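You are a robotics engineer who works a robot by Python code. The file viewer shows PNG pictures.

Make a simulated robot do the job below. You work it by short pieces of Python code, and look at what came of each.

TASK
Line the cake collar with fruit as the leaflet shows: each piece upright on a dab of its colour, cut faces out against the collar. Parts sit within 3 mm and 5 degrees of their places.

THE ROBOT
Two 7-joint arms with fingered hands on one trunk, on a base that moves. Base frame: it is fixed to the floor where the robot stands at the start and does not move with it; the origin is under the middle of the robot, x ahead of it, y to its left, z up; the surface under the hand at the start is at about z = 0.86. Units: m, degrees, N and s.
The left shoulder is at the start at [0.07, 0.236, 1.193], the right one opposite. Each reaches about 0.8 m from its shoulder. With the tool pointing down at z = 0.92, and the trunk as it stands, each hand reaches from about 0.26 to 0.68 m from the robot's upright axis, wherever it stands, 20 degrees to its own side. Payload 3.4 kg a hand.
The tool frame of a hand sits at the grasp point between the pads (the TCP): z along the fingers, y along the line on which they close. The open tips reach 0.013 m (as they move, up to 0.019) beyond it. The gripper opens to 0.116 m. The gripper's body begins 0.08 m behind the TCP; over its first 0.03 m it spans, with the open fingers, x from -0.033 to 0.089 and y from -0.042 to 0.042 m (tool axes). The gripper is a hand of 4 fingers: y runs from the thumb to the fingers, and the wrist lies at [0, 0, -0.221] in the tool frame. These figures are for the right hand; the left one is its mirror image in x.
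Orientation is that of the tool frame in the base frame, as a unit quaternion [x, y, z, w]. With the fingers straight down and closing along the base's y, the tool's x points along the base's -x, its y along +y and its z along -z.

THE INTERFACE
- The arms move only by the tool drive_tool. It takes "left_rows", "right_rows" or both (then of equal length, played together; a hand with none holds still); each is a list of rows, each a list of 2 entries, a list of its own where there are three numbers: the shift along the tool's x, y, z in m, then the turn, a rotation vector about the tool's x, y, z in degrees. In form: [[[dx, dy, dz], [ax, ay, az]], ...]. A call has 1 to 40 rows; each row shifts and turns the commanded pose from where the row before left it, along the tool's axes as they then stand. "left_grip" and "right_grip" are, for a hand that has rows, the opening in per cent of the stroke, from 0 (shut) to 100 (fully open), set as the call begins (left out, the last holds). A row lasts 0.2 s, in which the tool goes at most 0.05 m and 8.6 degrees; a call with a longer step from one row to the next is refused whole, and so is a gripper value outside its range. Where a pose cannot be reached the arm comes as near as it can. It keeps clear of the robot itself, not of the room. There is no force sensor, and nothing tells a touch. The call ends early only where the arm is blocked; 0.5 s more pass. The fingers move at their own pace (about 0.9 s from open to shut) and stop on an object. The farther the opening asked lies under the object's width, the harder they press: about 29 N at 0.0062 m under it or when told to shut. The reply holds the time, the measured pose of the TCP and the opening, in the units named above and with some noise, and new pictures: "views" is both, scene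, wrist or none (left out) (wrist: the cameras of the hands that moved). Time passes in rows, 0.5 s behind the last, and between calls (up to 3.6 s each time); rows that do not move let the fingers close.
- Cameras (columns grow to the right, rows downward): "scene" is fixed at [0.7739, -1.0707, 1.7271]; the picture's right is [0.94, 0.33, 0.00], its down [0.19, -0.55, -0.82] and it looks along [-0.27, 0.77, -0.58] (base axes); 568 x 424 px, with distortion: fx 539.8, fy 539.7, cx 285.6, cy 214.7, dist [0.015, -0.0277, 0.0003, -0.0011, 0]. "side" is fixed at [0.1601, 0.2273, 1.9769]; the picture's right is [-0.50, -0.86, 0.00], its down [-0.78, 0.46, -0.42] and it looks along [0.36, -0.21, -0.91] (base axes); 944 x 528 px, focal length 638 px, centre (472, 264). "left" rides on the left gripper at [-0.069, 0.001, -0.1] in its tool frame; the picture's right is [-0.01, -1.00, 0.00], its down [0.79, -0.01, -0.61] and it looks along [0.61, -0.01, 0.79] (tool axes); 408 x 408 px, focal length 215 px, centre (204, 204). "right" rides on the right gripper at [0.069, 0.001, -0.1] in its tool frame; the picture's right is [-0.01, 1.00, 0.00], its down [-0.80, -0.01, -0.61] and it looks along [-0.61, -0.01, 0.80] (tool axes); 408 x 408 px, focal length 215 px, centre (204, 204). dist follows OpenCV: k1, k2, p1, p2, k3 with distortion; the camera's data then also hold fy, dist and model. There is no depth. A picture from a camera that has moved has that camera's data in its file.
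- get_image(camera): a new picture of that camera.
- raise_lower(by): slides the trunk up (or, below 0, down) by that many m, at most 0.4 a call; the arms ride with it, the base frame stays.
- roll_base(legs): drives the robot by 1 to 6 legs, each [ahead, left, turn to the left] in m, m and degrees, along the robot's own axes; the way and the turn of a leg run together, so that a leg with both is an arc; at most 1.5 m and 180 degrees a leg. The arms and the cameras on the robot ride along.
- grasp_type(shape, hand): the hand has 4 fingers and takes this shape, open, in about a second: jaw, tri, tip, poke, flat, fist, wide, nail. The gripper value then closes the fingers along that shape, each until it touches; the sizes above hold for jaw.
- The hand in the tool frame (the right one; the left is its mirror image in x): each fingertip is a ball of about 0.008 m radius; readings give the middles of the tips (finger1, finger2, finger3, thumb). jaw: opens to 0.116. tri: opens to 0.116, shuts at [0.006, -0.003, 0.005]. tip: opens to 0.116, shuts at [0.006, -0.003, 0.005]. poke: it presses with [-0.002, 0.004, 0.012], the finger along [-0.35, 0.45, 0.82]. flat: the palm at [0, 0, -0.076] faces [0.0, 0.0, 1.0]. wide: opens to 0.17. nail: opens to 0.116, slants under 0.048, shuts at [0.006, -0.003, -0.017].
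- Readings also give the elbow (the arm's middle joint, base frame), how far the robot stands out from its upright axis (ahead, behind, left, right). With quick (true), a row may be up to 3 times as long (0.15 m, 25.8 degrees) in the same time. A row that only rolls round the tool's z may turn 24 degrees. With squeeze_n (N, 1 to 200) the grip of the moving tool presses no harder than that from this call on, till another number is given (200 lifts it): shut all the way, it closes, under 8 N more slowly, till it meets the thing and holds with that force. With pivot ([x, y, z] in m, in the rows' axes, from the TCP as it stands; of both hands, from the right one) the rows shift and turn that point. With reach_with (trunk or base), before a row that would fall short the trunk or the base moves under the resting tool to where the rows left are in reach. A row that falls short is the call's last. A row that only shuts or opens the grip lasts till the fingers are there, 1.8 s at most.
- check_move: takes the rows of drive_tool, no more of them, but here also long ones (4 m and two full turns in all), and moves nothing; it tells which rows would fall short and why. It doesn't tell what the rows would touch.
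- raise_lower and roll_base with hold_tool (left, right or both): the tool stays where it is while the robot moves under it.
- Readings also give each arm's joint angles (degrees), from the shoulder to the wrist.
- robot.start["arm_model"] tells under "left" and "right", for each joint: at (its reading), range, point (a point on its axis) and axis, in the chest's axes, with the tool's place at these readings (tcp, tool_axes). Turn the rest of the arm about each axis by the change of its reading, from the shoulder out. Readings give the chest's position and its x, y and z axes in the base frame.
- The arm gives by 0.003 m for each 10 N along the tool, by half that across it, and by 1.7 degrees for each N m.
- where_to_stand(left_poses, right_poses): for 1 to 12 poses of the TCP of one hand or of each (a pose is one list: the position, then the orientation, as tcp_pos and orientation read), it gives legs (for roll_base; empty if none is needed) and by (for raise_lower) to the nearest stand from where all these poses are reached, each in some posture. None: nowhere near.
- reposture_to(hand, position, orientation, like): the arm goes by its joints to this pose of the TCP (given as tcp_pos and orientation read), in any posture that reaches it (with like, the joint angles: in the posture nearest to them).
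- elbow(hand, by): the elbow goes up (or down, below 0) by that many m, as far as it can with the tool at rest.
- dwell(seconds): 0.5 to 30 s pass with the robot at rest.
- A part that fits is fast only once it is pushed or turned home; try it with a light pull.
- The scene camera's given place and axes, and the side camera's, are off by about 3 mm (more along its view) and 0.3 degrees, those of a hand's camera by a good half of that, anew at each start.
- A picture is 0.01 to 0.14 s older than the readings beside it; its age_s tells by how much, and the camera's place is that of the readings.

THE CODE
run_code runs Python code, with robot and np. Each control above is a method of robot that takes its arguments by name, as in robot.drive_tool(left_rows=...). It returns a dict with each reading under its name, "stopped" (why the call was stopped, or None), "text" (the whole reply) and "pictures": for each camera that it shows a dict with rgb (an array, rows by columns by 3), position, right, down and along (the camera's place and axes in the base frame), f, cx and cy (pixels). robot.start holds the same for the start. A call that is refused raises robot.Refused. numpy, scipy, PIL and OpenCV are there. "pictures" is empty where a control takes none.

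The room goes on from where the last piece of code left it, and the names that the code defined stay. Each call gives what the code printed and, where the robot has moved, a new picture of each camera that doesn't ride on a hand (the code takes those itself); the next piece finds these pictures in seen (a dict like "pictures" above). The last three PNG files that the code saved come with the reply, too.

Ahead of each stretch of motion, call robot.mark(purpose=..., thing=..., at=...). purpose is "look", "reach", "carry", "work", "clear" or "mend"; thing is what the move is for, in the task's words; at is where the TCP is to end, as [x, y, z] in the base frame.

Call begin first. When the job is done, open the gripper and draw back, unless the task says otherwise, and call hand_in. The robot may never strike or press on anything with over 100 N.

Request:
begin()

```text
The code runs in /workdir/runs/start0.
t: 0.0
left_tcp_pos: [0.4171, 0.1571, 1.1664]
left_orientation: [0.0, 1.0, 0.0, 0.001]
left_gripper_width: 0.1159
left_shape: jaw
left_fingertips: [[-0.0191, 0.0665, 0.005], [0.019, 0.0663, 0.0051], [0.019, -0.0663, 0.0045], [-0.0191, -0.0657, 0.005]]
left_joint angles: [102.5, 41.4, -69.4, 103.4, -72.9, 115.2, -22.5]
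left_elbow: [0.2849, 0.3983, 1.2509]
right_tcp_pos: [0.3819, -0.2276, 1.0928]
right_orientation: [0.0, 1.0, 0.0, 0.0]
right_gripper_width: 0.116
right_shape: jaw
right_fingertips: [[0.0191, 0.066, 0.0047], [-0.0187, 0.0658, 0.0055], [-0.0195, -0.0661, 0.0047], [0.0189, -0.0668, 0.005]]
right_joint angles: [-15.3, 136.7, 28.2, 121.6, -47.9, 72.4, 133.2]
right_elbow: [0.1467, -0.4127, 1.3911]
trunk travel left (down, up): [-0.7, 0.24]
robot x, y, heading: [0.0011, -0.0026, 0.3]
stands out: [0.513, 0.263, 0.468, 0.49]
chest position: [0.0025, 0.0014, 1.1928]
chest axes: [[1.0, 0.0, -0.0024], [0.0, 1.0, 0.0002], [0.0024, -0.0002, 1.0]]
at 0 s; pictures: scene, side
```

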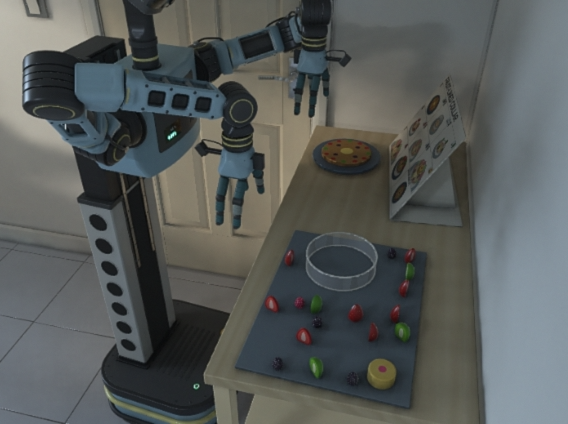

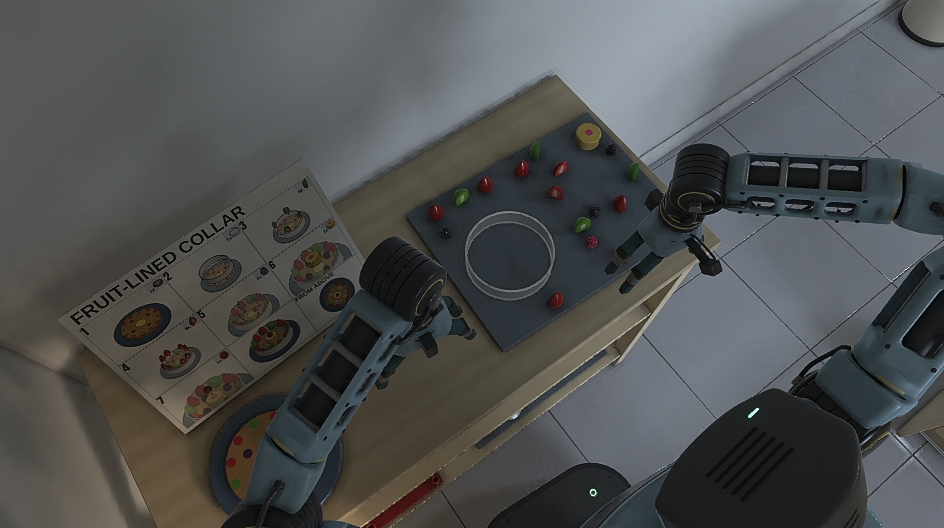

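```python
import cv2, json
from PIL import Image
print(robot.start.keys())
print(robot.start['arm_model'])
P={}
for c in ['scene','side','left','right']:
    r=robot.get_image(camera=c)
    p=r['pictures'][c]
    P[c]=p
    print(c,{k:v for k,v in p.items() if k!='rgb'}, p['rgb'].shape)
def up(rgb,box,s,name):
    x0,y0,x1,y1=box
    im=Image.fromarray(rgb[y0:y1,x0:x1]).resize((int((x1-x0)*s),int((y1-y0)*s)),Image.LANCZOS)
    im.save(name)
up(P['side']['rgb'],(50,150,380,450),4,'a.png')
up(P['left']['rgb'],(0,0,408,408),2.5,'b.png')
up(P['right']['rgb'],(0,0,408,408),2.5,'c.png')
```

```text
dict_keys(['stopped', 'text', 't', 'left_tcp_pos', 'left_orientation', 'left_gripper_width', 'left_shape', 'left_fingertips', 'left_joint angles', 'left_elbow', 'right_tcp_pos', 'right_orientation', 'right_gripper_width', 'right_shape', 'right_fingertips', 'right_joint angles', 'right_elbow', 'trunk travel left (down, up)', 'robot x, y, heading', 'stands out', 'chest position', 'chest axes', 'pictures', 'arm_model'])
{'left': {'at': [102.46, 41.44, -69.41, 103.41, -72.86, 115.18, -22.46], 'range': [[-66.0, 170.0], [-23.0, 147.0], [-147.0, 147.0], [2.0, 144.0], [-164.0, 164.0], [-115.0, 115.0], [-172.0, 172.0]], 'point': [[0.0672, 0.1694, 0.0002], [0.0672, 0.2363, 0.0002], [0.1272, 0.2906, 0.0136], [0.2824, 0.3972, 0.0586], [0.3397, 0.3298, 0.1078], [0.4107, 0.1573, 0.196], [0.4109, 0.1572, 0.1411]], 'axis': [[0.0, -1.0, 0.0002], [-0.218, 0.0002, 0.9759], [-0.7316, -0.6619, -0.1633], [0.4312, -0.2637, -0.8628], [-0.3439, 0.8361, -0.4274], [0.9242, 0.382, 0.0036], [-0.0042, 0.0006, 1.0]], 'slides': [False, False, False, False, False, False, False], 'tcp': [0.4116, 0.1571, -0.0254], 'tool_axes': [[-1.0, 0.0001, -0.0042], [0.0001, 1.0, -0.0006], [0.0042, -0.0006, -1.0]]}, 'right': {'at':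 [-15.26, 136.75, 28.17, 121.65, -47.87, 72.41, 133.18], 'range': [[-66.0, 170.0], [-23.0, 147.0], [-147.0, 147.0], [2.0, 144.0], [-164.0, 164.0], [-115.0, 115.0], [-172.0, 172.0]], 'point': [[0.0672, -0.169, 0.0003], [0.0672, -0.2359, 0.0003], [0.0827, -0.2921, 0.058], [0.1459, -0.4134, 0.195], [0.2323, -0.3616, 0.1844], [0.3761, -0.227, 0.1227], [0.3763, -0.227, 0.0677]], 'axis': [[0.0, -1.0, 0.0002], [-0.9654, 0.0, 0.2608], [0.19, -0.6851, 0.7032], [-0.2982, 0.6422, 0.7062], [0.6966, 0.6522, -0.2989], [-0.684, 0.7295, -0.0023], [0.0041, 0.0006, -1.0]], 'slides': [False, False, False, False, False, False, False], 'tcp': [0.377, -0.2268, -0.0987], 'tool_axes': [[-1.0, 0.0003, -0.0041], [0.0003, 1.0, 0.0006], [0.0041, 0.0006, -1.0]]}}
scene {'position': array([ 0.7739, -1.0707,  1.7271]), 'right': array([0.9444, 0.3288, 0.    ]), 'down': array([ 0.1902, -0.5463, -0.8157]), 'along': array([-0.2682,  0.7704, -0.5784]), 'f': 539.8, 'cx': 285.6, 'cy': 214.7, 'fy': 539.7, 'dist': array([ 0.015 , -0.0277,  0.0003, -0.0011,  0.    ]), 'model': 'radial', 'age_s': 0.052} (424, 568, 3)
side {'position': array([0.1601, 0.2273, 1.9769]), 'right': array([-0.5043, -0.8635,  0.    ]), 'down': array([-0.7826,  0.4571, -0.4225]), 'along': array([ 0.3649, -0.2131, -0.9063]), 'f': 638.0, 'cx': 472.0, 'cy': 264.0, 'age_s': 0.028} (528, 944, 3)
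left {'position': array([0.4839, 0.1575, 1.2661]), 'right': array([ 8.2e-03, -1.0e+00, -1.0e-04]), 'down': array([-0.7944, -0.0065,  0.6073]), 'along': array([-0.6073, -0.005 , -0.7944]), 'f': 214.8, 'cx': 204.0, 'cy': 204.0, 'age_s': 0.034} (408, 408, 3)
right {'position': array([ 0.3138, -0.2277,  1.1944]), 'right': array([ 1.04e-02,  1.00e+00, -6.00e-04]), 'down': array([ 0.7952, -0.0079,  0.6063]), 'along': array([ 0.6063, -0.0068, -0.7952]), 'f': 214.8, 'cx': 204.0, 'cy': 204.0, 'age_s': 0.053} (408, 408, 3)
at 0 s; pictures: a.png, b.png, c.png
```

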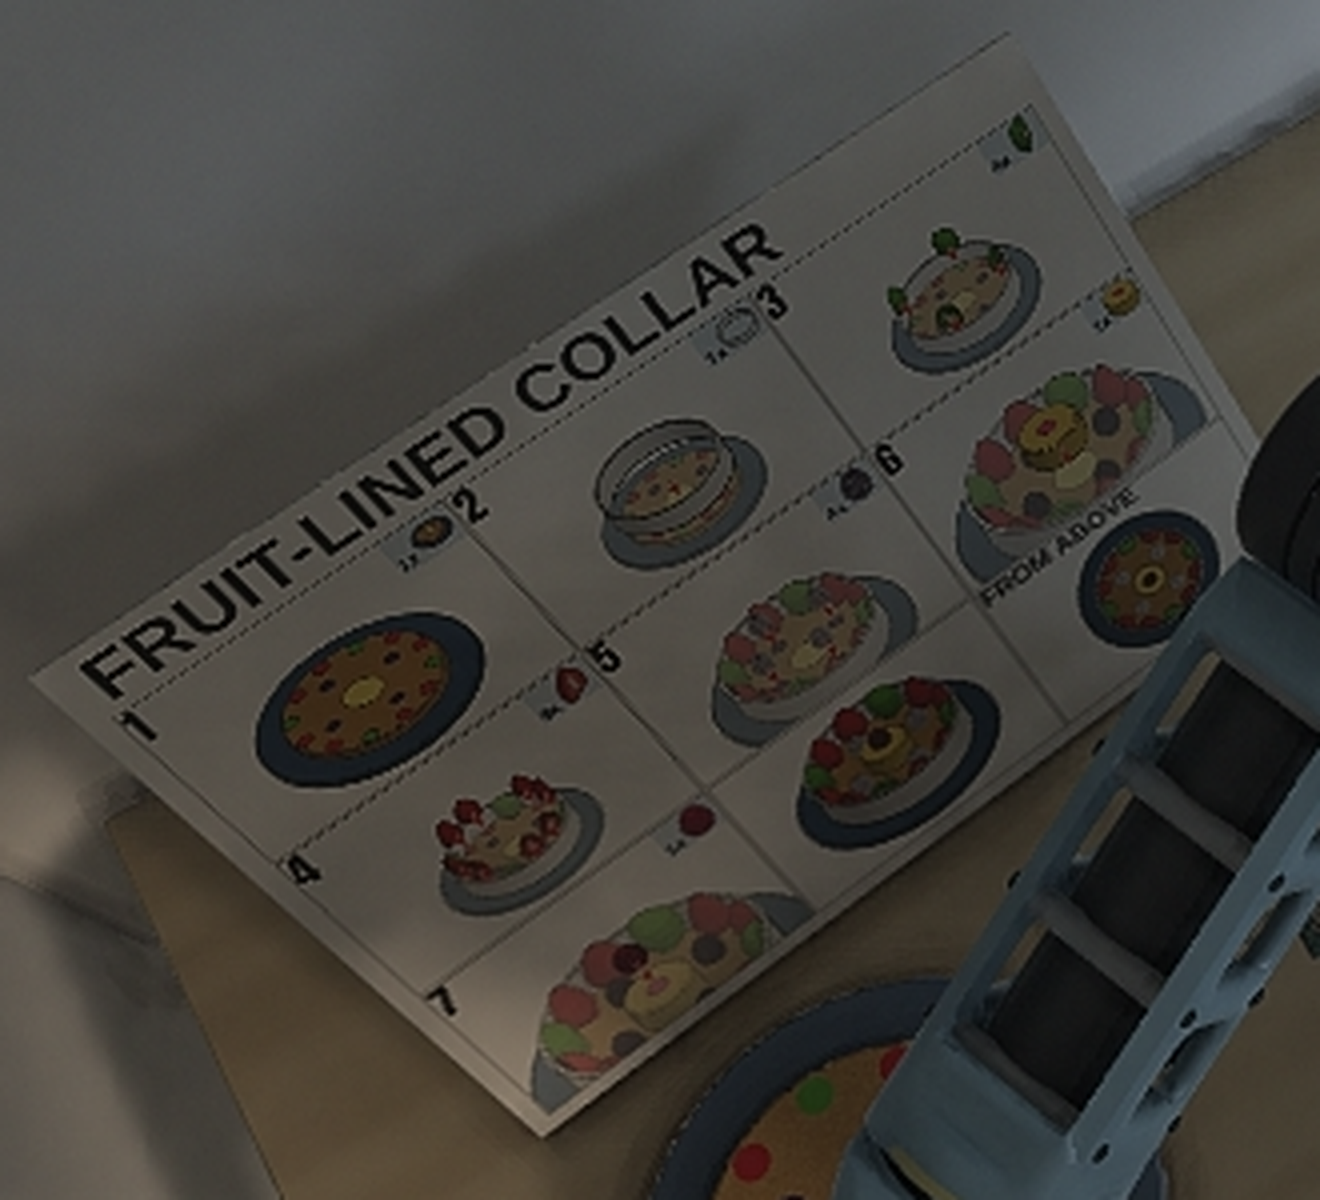

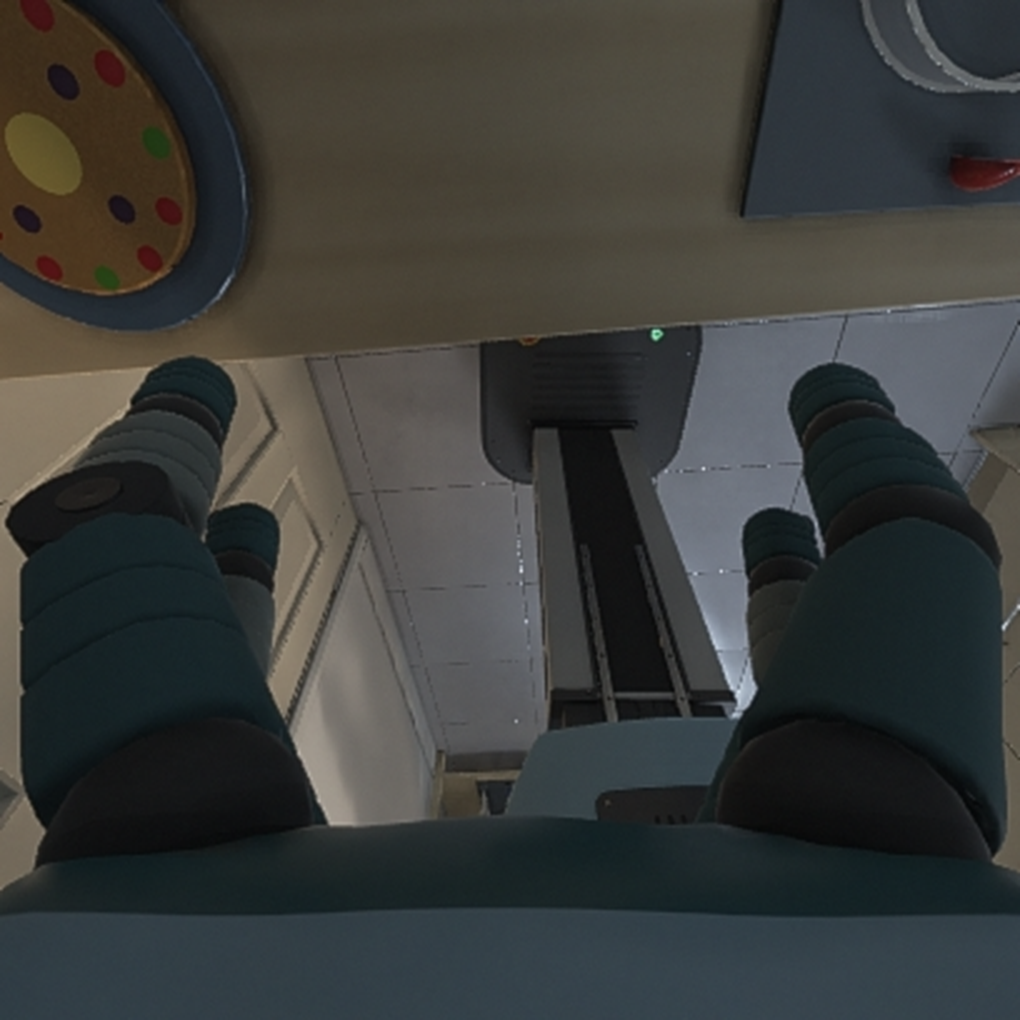

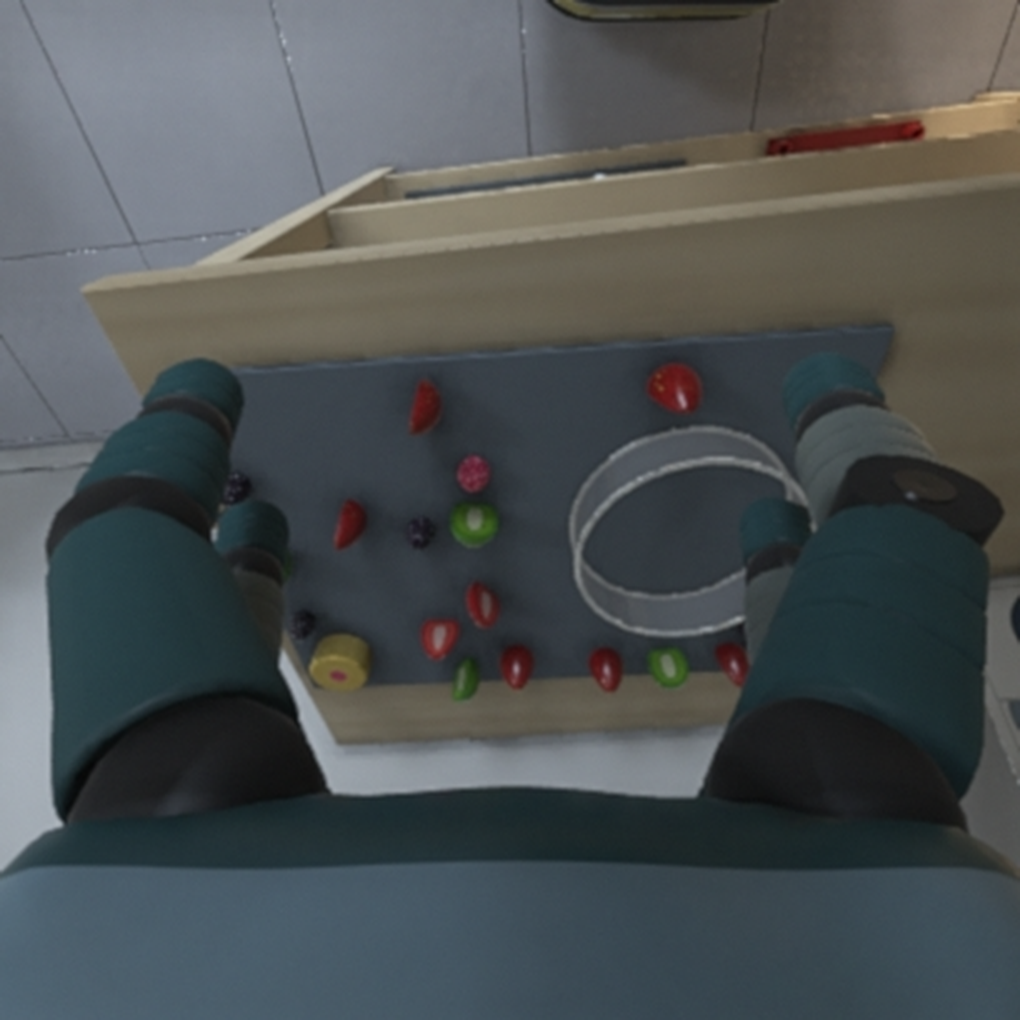

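```python
def avg(c,n=12):
    ims=[]
    for i in range(n):
        p=robot.get_image(camera=c)['pictures'][c]
        ims.append(p['rgb'].astype(np.float32))
    q=dict(p); q['f32']=np.mean(ims,0); q['rgb']=np.clip(q['f32']+.5,0,255).astype(np.uint8)
    q['sd']=np.std(ims,0).mean()
    return q
A0={c:avg(c,16) for c in ['scene','side','left','right']}
print({c:A0[c]['sd'] for c in A0})
def gam(im,g=0.7,k=1.0):
    return np.clip(255*np.clip(k*im.astype(np.float32)/255,0,1)**g,0,255).astype(np.uint8)
src=np.float32([[50+30/4,150+678/4],[50+1010/4,150+32/4],[50+1320/4+3,150+570/4],[50+545/4,150+1135/4]])
dst=np.float32([[0,0],[1500,0],[1500,1100],[0,1100]])
H=cv2.getPerspectiveTransform(src,dst)
w=cv2.warpPerspective(A0['side']['f32'],H,(1500,1150),flags=cv2.INTER_CUBIC)
Image.fromarray(gam(w,0.8,2.0)).save('a.png')
up(gam(A0['side']['f32'],0.8,1.4),(390,90,700,370),4.5,'b.png')
up(gam(A0['scene']['f32'],0.8,1.4),(220,210,450,424),6,'c.png')
```

```text
{'scene': np.float32(0.7301736), 'side': np.float32(0.7291117), 'left': np.float32(3.2447152), 'right': np.float32(3.3830817)}
at 0 s; pictures: a.png, b.png, c.png
```

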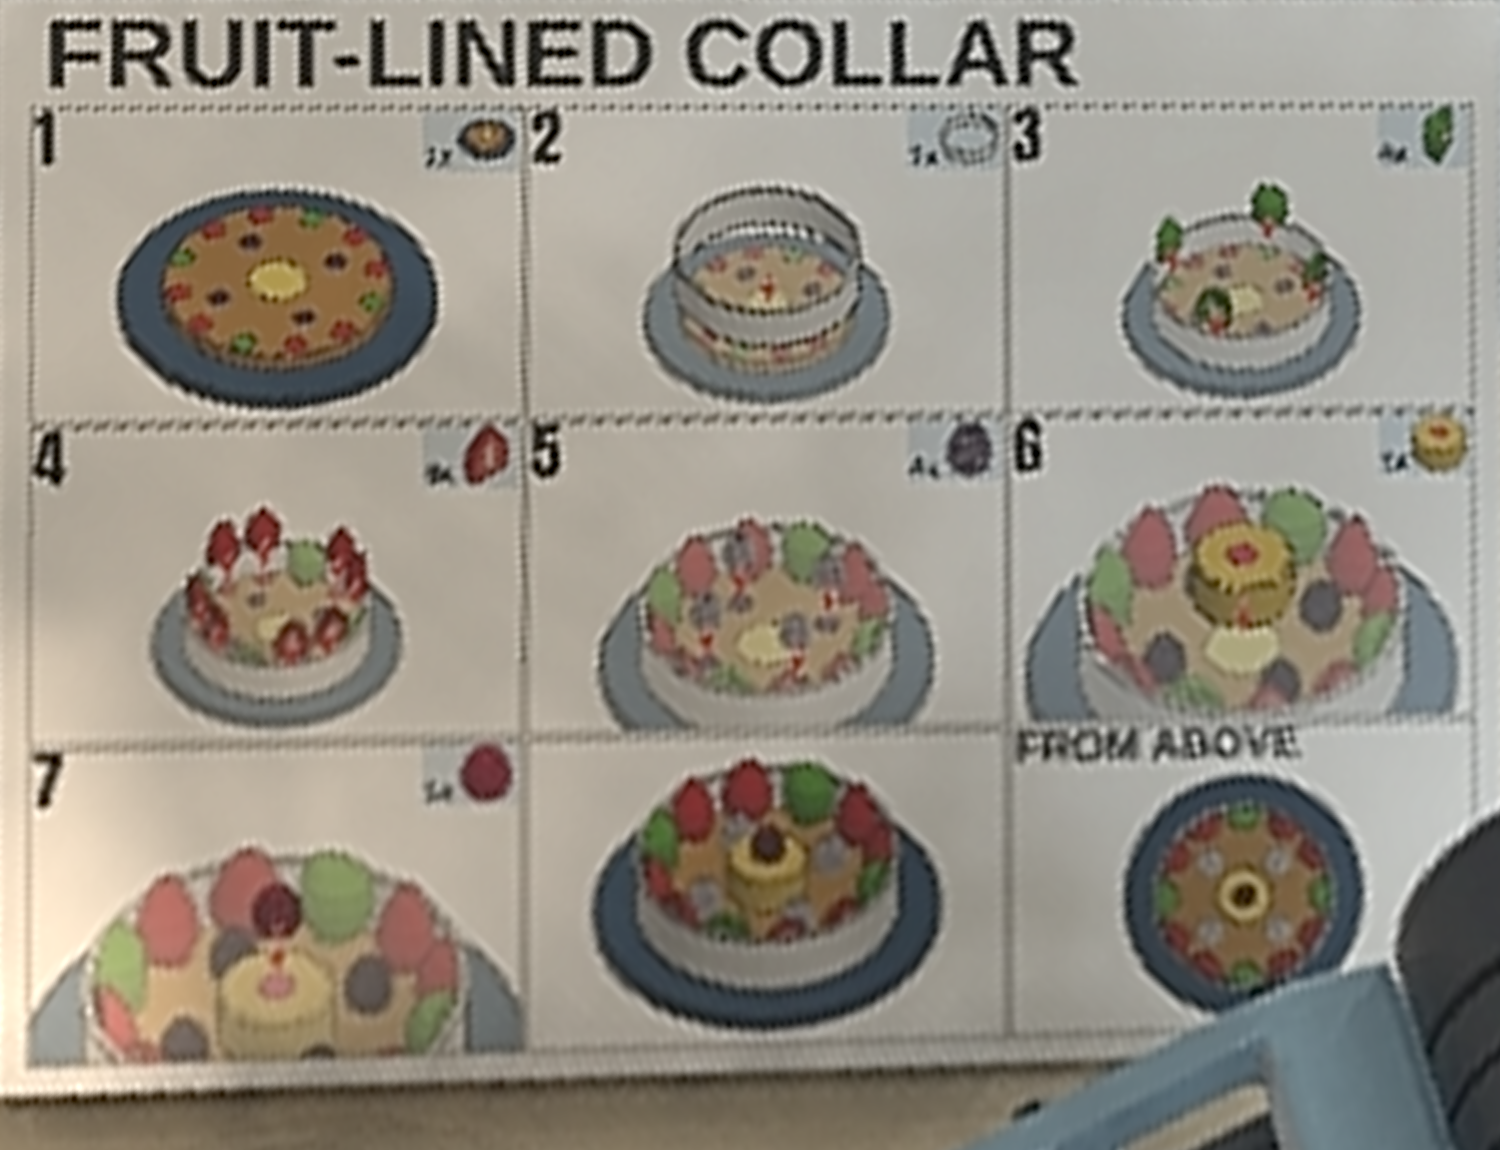

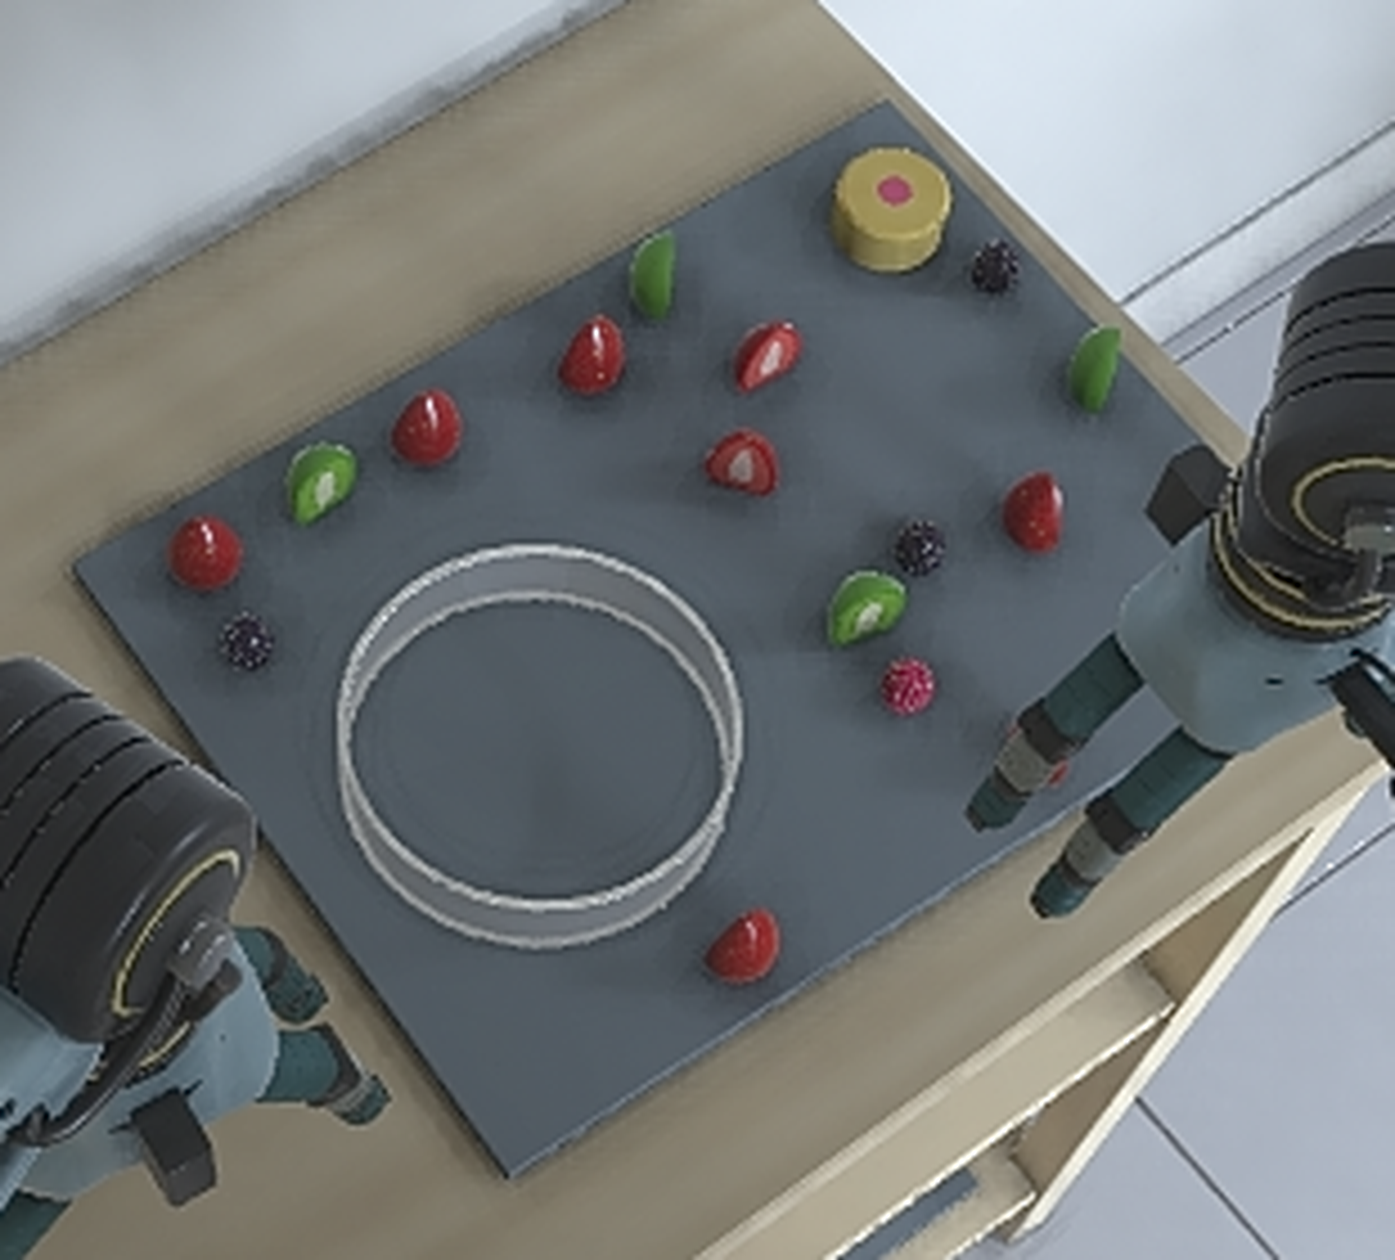

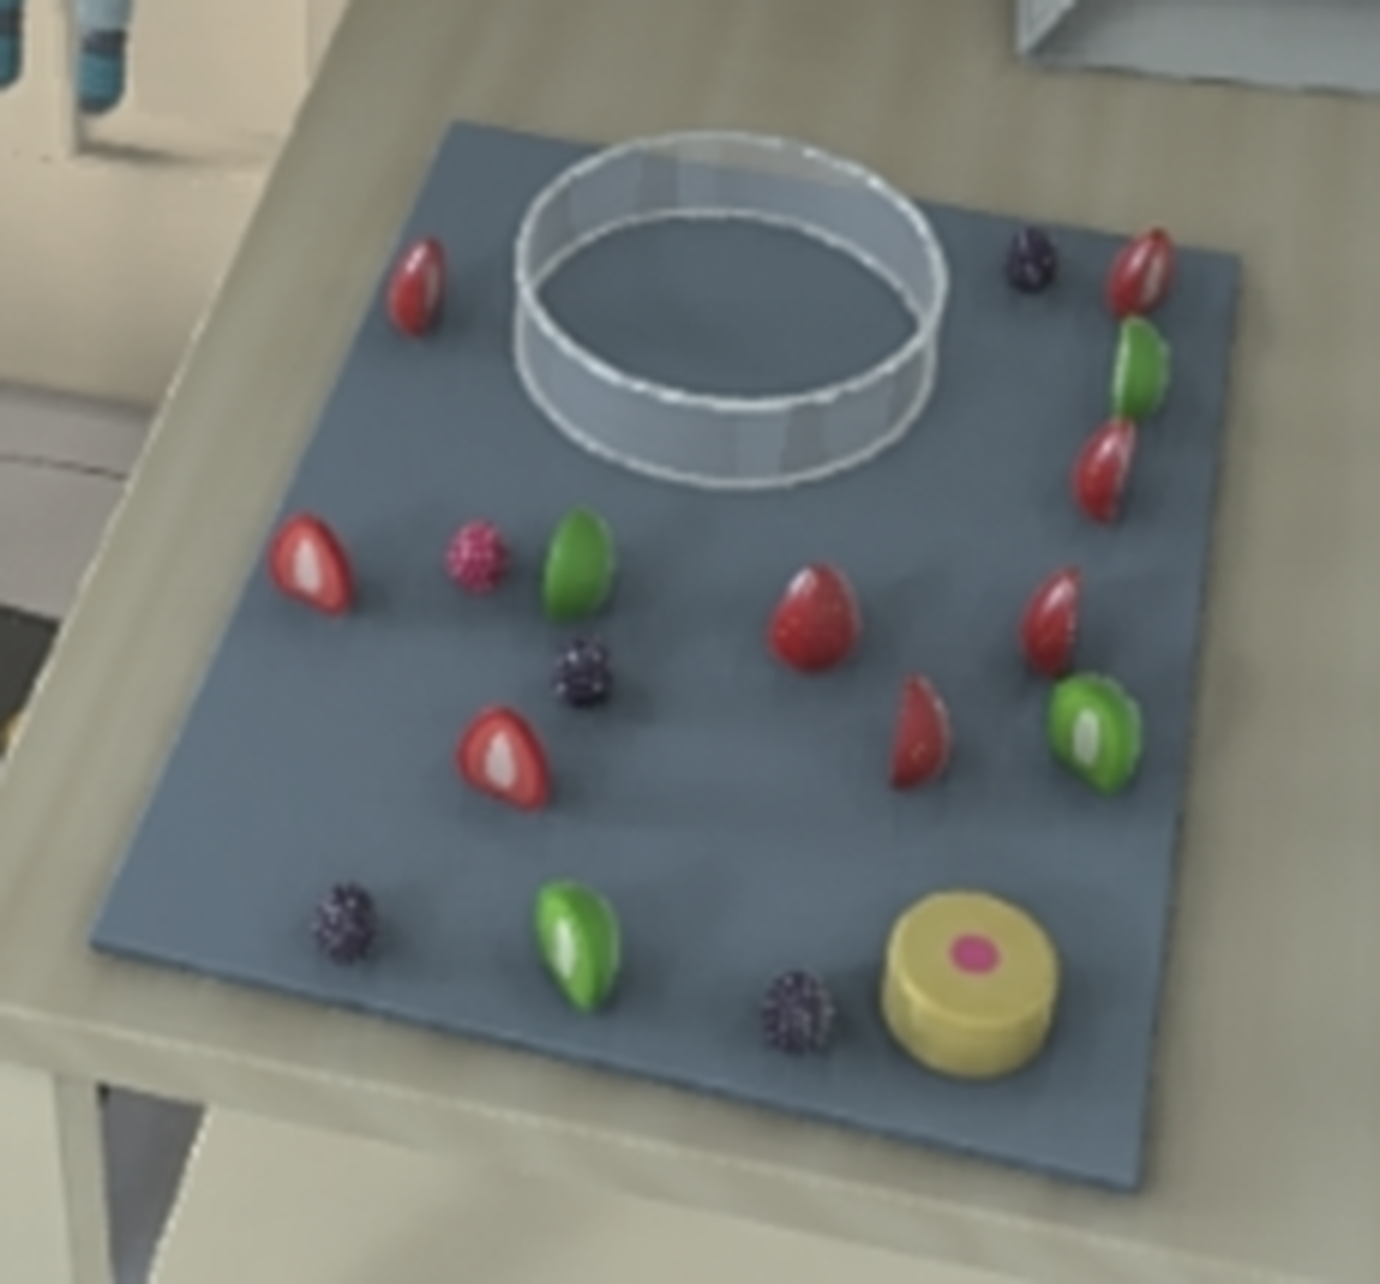

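```python
from scipy.spatial.transform import Rotation as Rot
from scipy.optimize import least_squares
def camR(p):
    R=np.array([p['right'],p['down'],p['along']],float)
    U,S,Vt=np.linalg.svd(R); return U@Vt
def proj(p,X):
    X=np.atleast_2d(X); Y=(X-p['position'])@camR(p).T
    x=Y[:,0]/Y[:,2]; y=Y[:,1]/Y[:,2]
    if 'dist' in p:
        k1,k2,p1,p2,k3=p['dist']; r2=x*x+y*y; s=1+k1*r2+k2*r2*r2+k3*r2**3
        x,y=x*s+2*p1*x*y+p2*(r2+2*x*x), y*s+p1*(r2+2*y*y)+2*p2*x*y
    return np.c_[p['f']*x+p['cx'],p.get('fy',p['f'])*y+p['cy']]
def ray(p,uv):
    uv=np.atleast_2d(np.array(uv,float))
    if 'dist' in p:
        K=np.array([[p['f'],0,p['cx']],[0,p['fy'],p['cy']],[0,0,1]])
        xy=cv2.undistortPoints(uv[:,None,:],K,np.array(p['dist']))[:,0,:]
    else: xy=(uv-[p['cx'],p['cy']])/p['f']
    d=np.c_[xy,np.ones(len(xy))]@camR(p)
    return d/np.linalg.norm(d,axis=1,keepdims=True)
def onz(p,uv,z):
    d=ray(p,uv); t=(z-p['position'][2])/d[:,2]
    return p['position']+d*t[:,None]
def tri(obs):
    A=np.zeros((3,3));b=np.zeros(3)
    for p,uv in obs:
        d=ray(p,uv)[0];M=np.eye(3)-np.outer(d,d);A+=M;b+=M@p['position']
    X=np.linalg.solve(A,b)
    return X,[np.round(proj(p,X)[0]-uv,2) for p,uv in obs]
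# continuous pixel coords: pixel i spans i..i+1
mat={'side':[(390+75/4.5,90+570/4.5),(390+890/4.5,90+100/4.5),(390+511/4.5,90+1175/4.5)],
     'scene':[(220+1243/6,210+257/6),(220+1138/6,210+1186/6),(220+453/6,210+120/6)]}
for i in range(3): print(tri([(A0[c],mat[c][i]) for c in mat]))
print('pink',tri([(A0['side'],(390+894/4.5,90+190/4.5)),(A0['scene'],(220+974/6,210+954/6)),(A0['right'],(339/2.5,676/2.5))]))
print('rasp',tri([(A0['side'],(390+908/4.5,90+686/4.5)),(A0['scene'],(220+477/6,210+556/6)),(A0['right'],(473/2.5,473/2.5))]))
up(gam(A0['scene']['f32'],0.8,1.6),(300,125,400,185),12,'a.png')
up(gam(A0['left']['f32'],0.8,1.6),(0,0,130,150),8,'b.png')
up(gam(A0['right']['f32'],0.8,1.4),(70,120,370,300),5,'c.png')
```

```text
(array([0.76224404, 0.02758207, 0.87157185]), [array([-0.89, -0.86]), array([-0.95,  0.32])])
(array([ 0.79053566, -0.42959828,  0.87083755]), [array([0.11, 0.1 ]), array([ 0.17, -0.04])])
(array([0.42639   , 0.00637702, 0.87558845]), [array([-0.01, -0.01]), array([-0.01,  0.  ])])
pink (array([ 0.72885866, -0.38548575,  0.89969018]), [array([0.95, 0.7 ]), array([0.16, 0.65]), array([0.8, 0.9])])
rasp (array([ 0.52173033, -0.25341252,  0.88247382]), [array([1.3 , 0.59]), array([0.  , 0.63]), array([1.39, 1.27])])
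at 0 s; pictures: a.png, b.png, c.png
```

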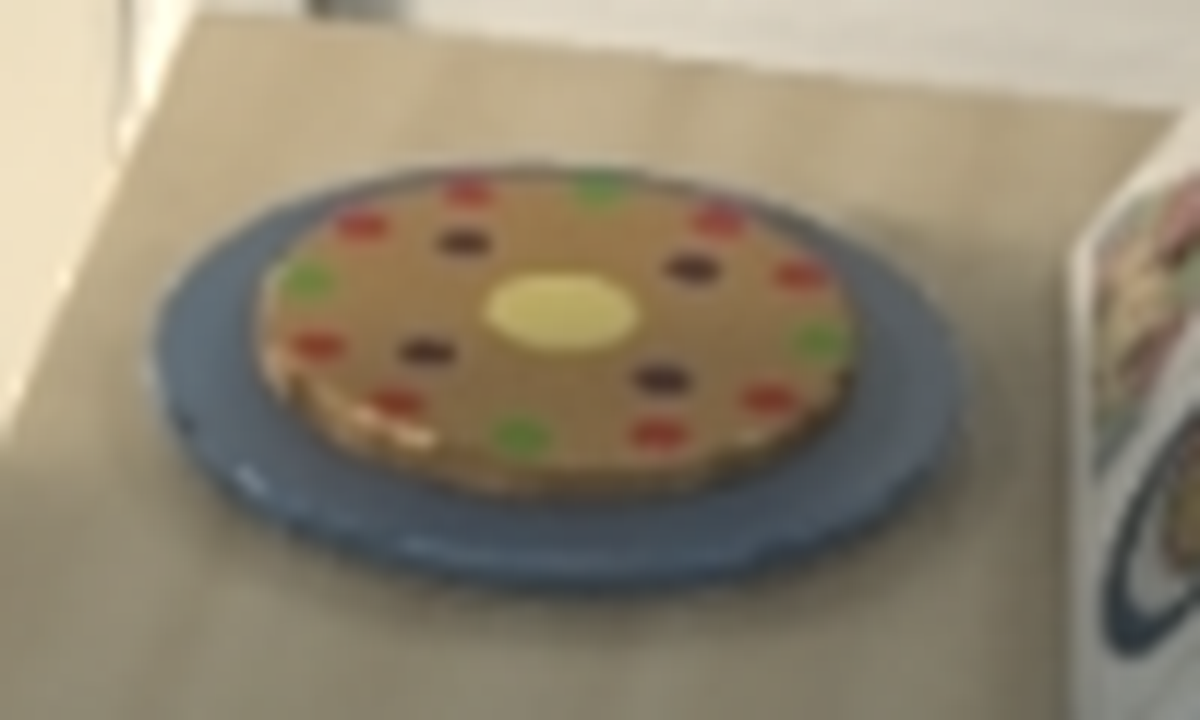

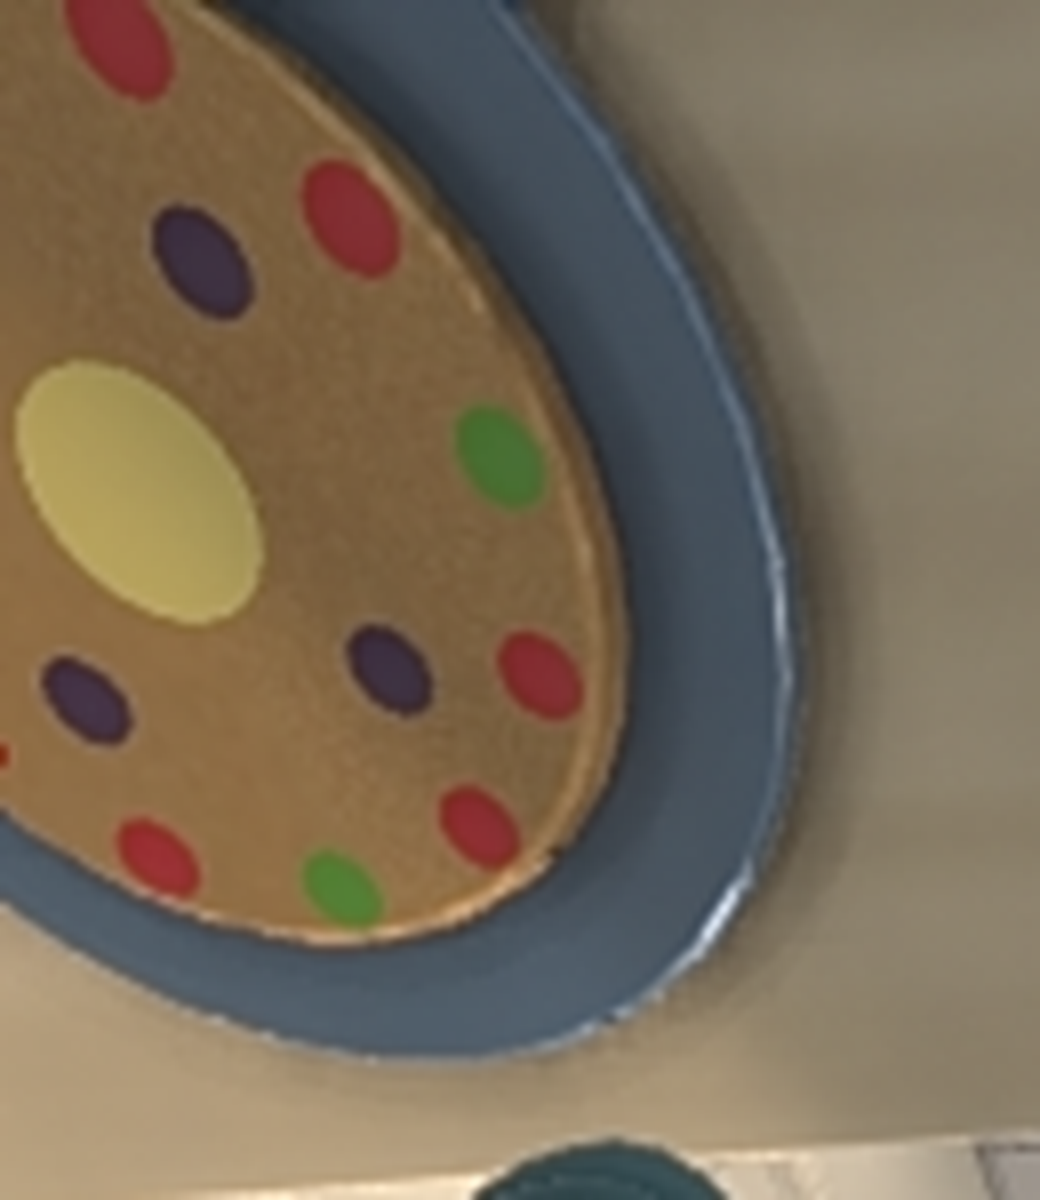

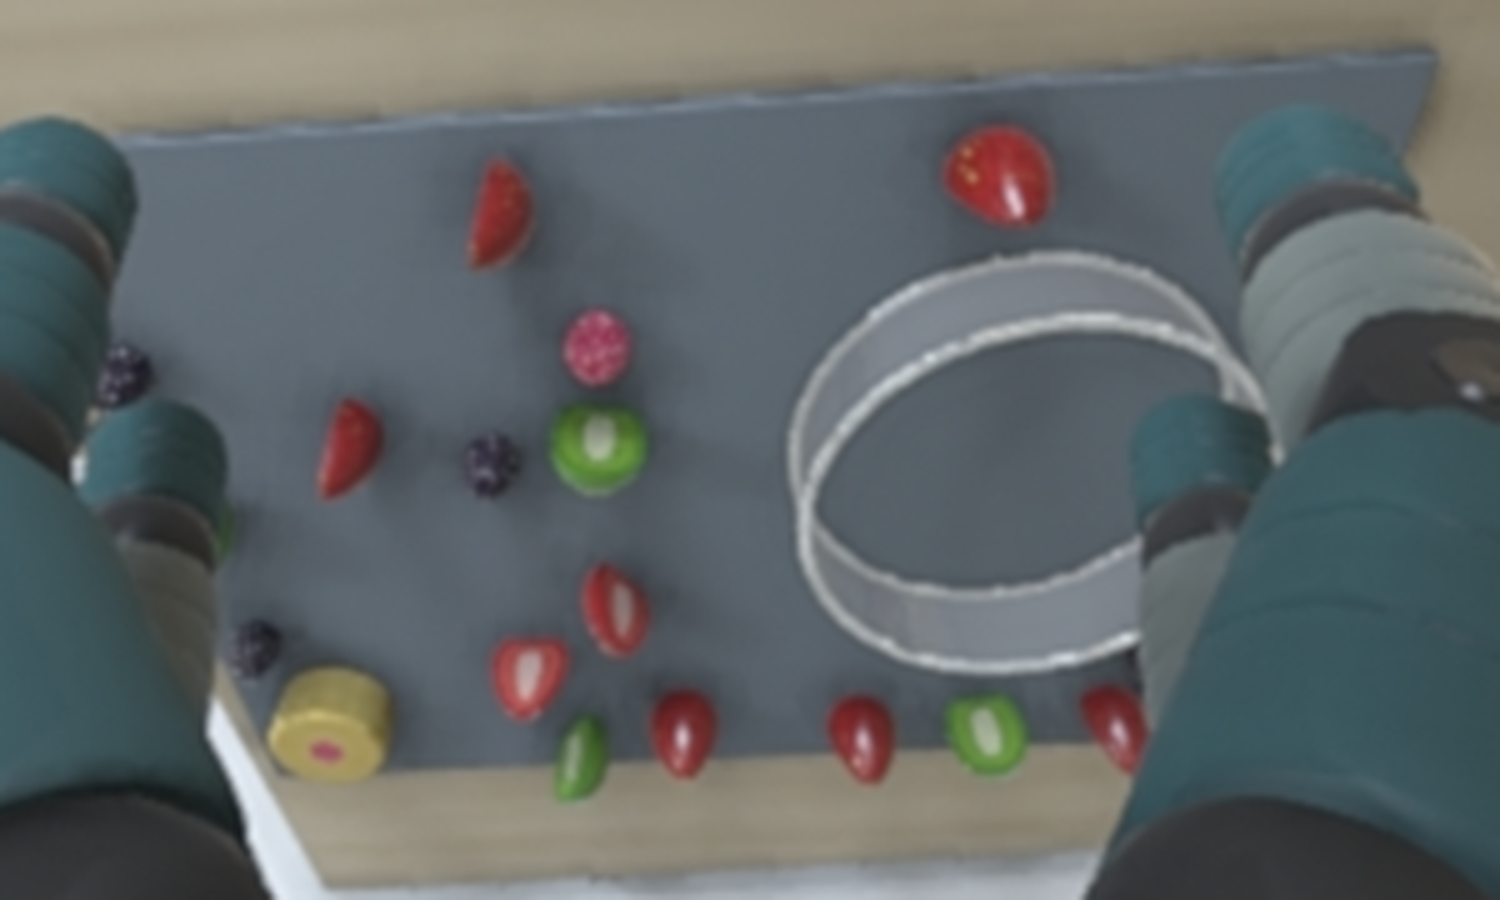

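```python
up(gam(A0['side']['f32'],0.8,1.8),(195,385,355,528),8,'a.png')
from scipy import ndimage as ndi
def blobc(img,uv,rad=8,s=4,thr=0.5):
    # colour-similarity centroid around uv (continuous coords)
    x0=int(max(0,uv[0]-rad));y0=int(max(0,uv[1]-rad));x1=int(min(img.shape[1],uv[0]+rad+1));y1=int(min(img.shape[0],uv[1]+rad+1))
    c=cv2.resize(img[y0:y1,x0:x1].astype(np.float32),None,fx=s,fy=s,interpolation=cv2.INTER_CUBIC)
    i,j=int((uv[1]-y0)*s),int((uv[0]-x0)*s)
    fg=c[max(0,i-2):i+3,max(0,j-2):j+3].mean((0,1))
    d=np.linalg.norm(c-fg,axis=2)
    bg=np.median(d[d>0.5*np.median(d)])
    m=d<thr*bg
    l,n=ndi.label(m); m=ndi.binary_fill_holes(l==l[i,j])
    yy,xx=np.nonzero(m)
    return np.array([x0+(xx.mean()+.5)/s,y0+(yy.mean()+.5)/s]),m.sum()/s/s
# dab ids : outer k (0..11) anticlockwise from -y green ; inner b
sc={'o0':(521,437),'o1':(659,434),'o2':(769,399),'o3':(819,341),'o4':(801,274),'o5':(717,221),'o6':(595,192),'o7':(467,194),'o8':(362,226),'o9':(307,281),'o10':(316,346),'o11':(396,403),'b0':(662,380),'b1':(692,268),'b2':(463,242),'b3':(426,352),'c':(562,311)}
sc={k:blobc(A0['scene']['f32'],(300+v[0]/12,125+v[1]/12),9 if k=='c' else 4)[0] for k,v in sc.items()}
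lf={'o0':(500,457),'o1':(351,218),'o11':(541,675),'o10':(480,828),'o9':(343,889),'o8':(159,858),'b0':(203,262),'b3':(390,670),'b2':(87,700),'c':(140,492)}
lf={k:blobc(A0['left']['f32'],(v[0]/8,v[1]/8),22 if k=='c' else 11)[0] for k,v in lf.items()}
T={}
for k in lf:
    T[k],e=tri([(A0['scene'],sc[k]),(A0['left'],lf[k])]);print(k,T[k].round(4),e)
```

```text
o0 [0.4639 0.3577 0.8989] [array([-0.41,  0.01]), array([-0.6 , -1.02])]
o1 [0.4968 0.3693 0.9   ] [array([-0.57,  0.09]), array([-1.12, -1.65])]
o11 [0.4302 0.3621 0.9012] [array([-0.41, -0.03]), array([-0.49, -0.95])]
o10 [0.4034 0.3839 0.9011] [array([-0.33, -0.05]), array([-0.35, -0.72])]
o9 [0.3917 0.4155 0.9019] [array([-0.29, -0.05]), array([-0.33, -0.63])]
o8 [0.3977 0.4482 0.9033] [array([-0.26, -0.03]), array([-0.36, -0.58])]
b0 [0.4912 0.3966 0.9001] [array([-0.63,  0.11]), array([-1.33, -1.79])]
b3 [0.4307 0.3897 0.9011] [array([-0.34, -0.02]), array([-0.46, -0.78])]
b2 [0.4254 0.4476 0.9034] [array([-0.35, -0.01]), array([-0.59, -0.82])]
c [0.4583 0.4219 0.9024] [array([-0.39,  0.03]), array([-0.74, -0.98])]
at 0 s; pictures: a.png
```

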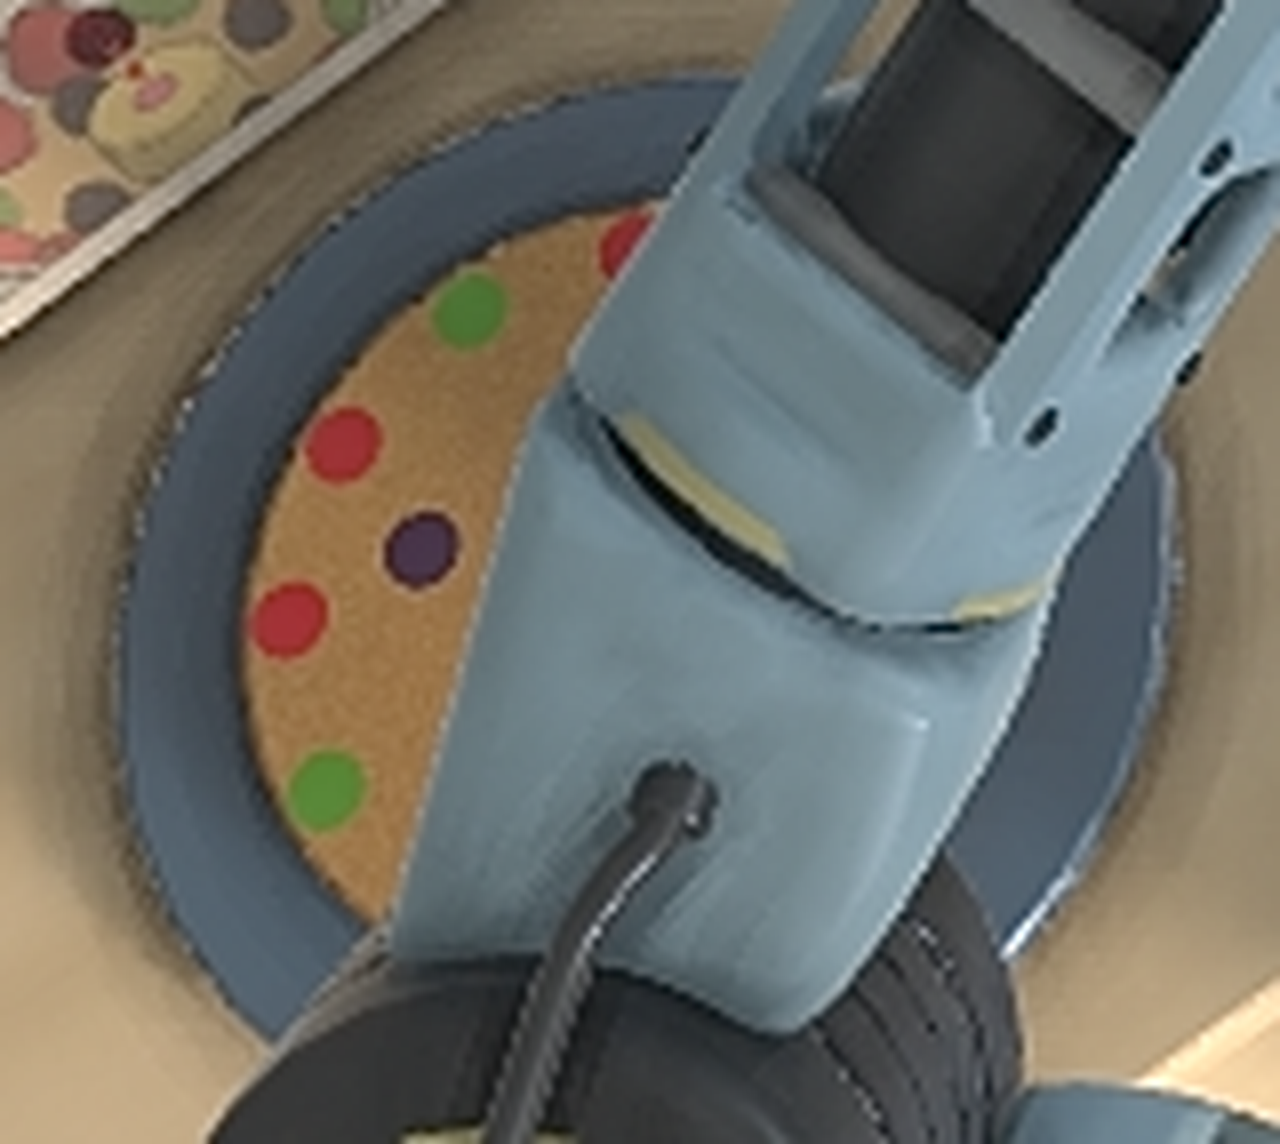

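```python
sd={'o3':(470,312),'o4':(343,444),'o5':(290,620),'o6':(327,790),'b1':(421,548)}
sd={k:blobc(A0['side']['f32'],(195+v[0]/8,385+v[1]/8),8)[0] for k,v in sd.items()}
def samp(img,uv):
    return ndi.map_coordinates(img,[uv[...,1]-.5,uv[...,0]-.5],order=1,mode='nearest')
def circ(c,r,a): return np.c_[c[0]+r*np.cos(a),c[1]+r*np.sin(a),np.full(len(a),c[2])]
def ridge(p,c,r,w=3,n=120,minc=15):
    g=ndi.gaussian_filter(p['f32'].mean(2),0.6)
    a=np.linspace(0,2*np.pi,n,endpoint=False)
    u=proj(p,circ(c,r,a));t=proj(p,circ(c,r,a+1e-3))-u;t/=np.linalg.norm(t,axis=1,keepdims=True);nn=np.c_[-t[:,1],t[:,0]]
    s=np.linspace(-w,w,int(w*20)+1)
    pr=ndi.map_coordinates(g,[u[:,1,None]+nn[:,1,None]*s-.5,u[:,0,None]+nn[:,0,None]*s-.5],order=3,mode='nearest')
    k=pr.argmax(1); ok=(k>2)&(k<len(s)-3)&(pr.max(1)-np.maximum(pr[:,0],pr[:,-1])>minc)
    return (u+nn*s[k][:,None])[ok]
# rough collar
sideT=np.array([(390+x/4.5,90+y/4.5) for x,y in [(540,550),(342,730),(540,905),(738,730),(400,600),(690,610)]])
sceneT=np.array([(220+x/6,210+y/6) for x,y in [(730,134),(520,265),(740,404),(943,280)]])
sideB=np.array([(390+x/4.5,90+y/4.5) for x,y in [(540,596),(540,945),(400,880),(680,890)]])
sceneB=np.array([(220+x/6,210+y/6) for x,y in [(720,213),(740,485),(560,415),(900,420)]])
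def f(x):
    o=[]
    for p,uv,z in [(A0['side'],sideT,x[3]),(A0['scene'],sceneT,x[3]),(A0['side'],sideB,x[4]),(A0['scene'],sceneB,x[4])]:
        X=onz(p,uv,z);o+=list(np.hypot(X[:,0]-x[0],X[:,1]-x[1])-x[2])
    return o
x=least_squares(f,[.58,-.1,.08,.91,.872]).x;print(x,np.round(f(x),4))
col0=x
RID={}
for c in ['side','scene','right','left']:
    for nm,z in [('t',x[3]),('b',x[4])]:
        uv=ridge(A0[c],(x[0],x[1],z),x[2])
        uv=uv[(uv[:,0]>2)&(uv[:,1]>2)&(uv[:,0]<A0[c]['rgb'].shape[1]-2)]
        if c=='right': uv=uv[uv[:,0]<294]
        RID[c,nm]=uv;print(c,nm,len(uv))
def show(p,box,s,name,pts=(),g=0.8,k=1.4,lines=()):
    x0,y0,x1,y1=box
    im=gam(p['f32'] if 'f32' in p else p['rgb'],g,k)
    im=np.array(Image.fromarray(im[y0:y1,x0:x1]).resize((int((x1-x0)*s),int((y1-y0)*s)),Image.BICUBIC))
    cols=[(255,255,0),(0,255,255),(255,0,255),(0,255,0)]
    for i,P_ in enumerate(pts):
        for q in np.atleast_2d(P_): cv2.circle(im,(int((q[0]-x0)*s),int((q[1]-y0)*s)),2,cols[i%4],-1)
    for i,L in enumerate(lines):
        cv2.polylines(im,[np.int32((L-[x0,y0])*s)],True,cols[i%4],1,cv2.LINE_AA)
    if name: Image.fromarray(im).save(name)
    return im
show(A0['side'],(450,200,570,315),7,'a.png',[RID['side','t'],RID['side','b']])
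show(A0['right'],(215,160,335,265),7,'b.png',[RID['right','t'],RID['right','b']])
show(A0['left'],(288,0,408,100),7,'c.png',[RID['left','t'],RID['left','b']])
```

```text
[ 0.57490339 -0.09763633  0.08172634  0.91668443  0.87602843] [-0.0006  0.0009 -0.0001 -0.0014 -0.0001  0.0002  0.0014  0.0007  0.0014
  0.0012 -0.0005  0.0008 -0.0025  0.0002 -0.0001  0.0017 -0.0012 -0.0019]
side t 114
side b 102
scene t 100
scene b 67
right t 24
right b 26
left t 0
left b 6
at 0 s; pictures: a.png, b.png, c.png
```

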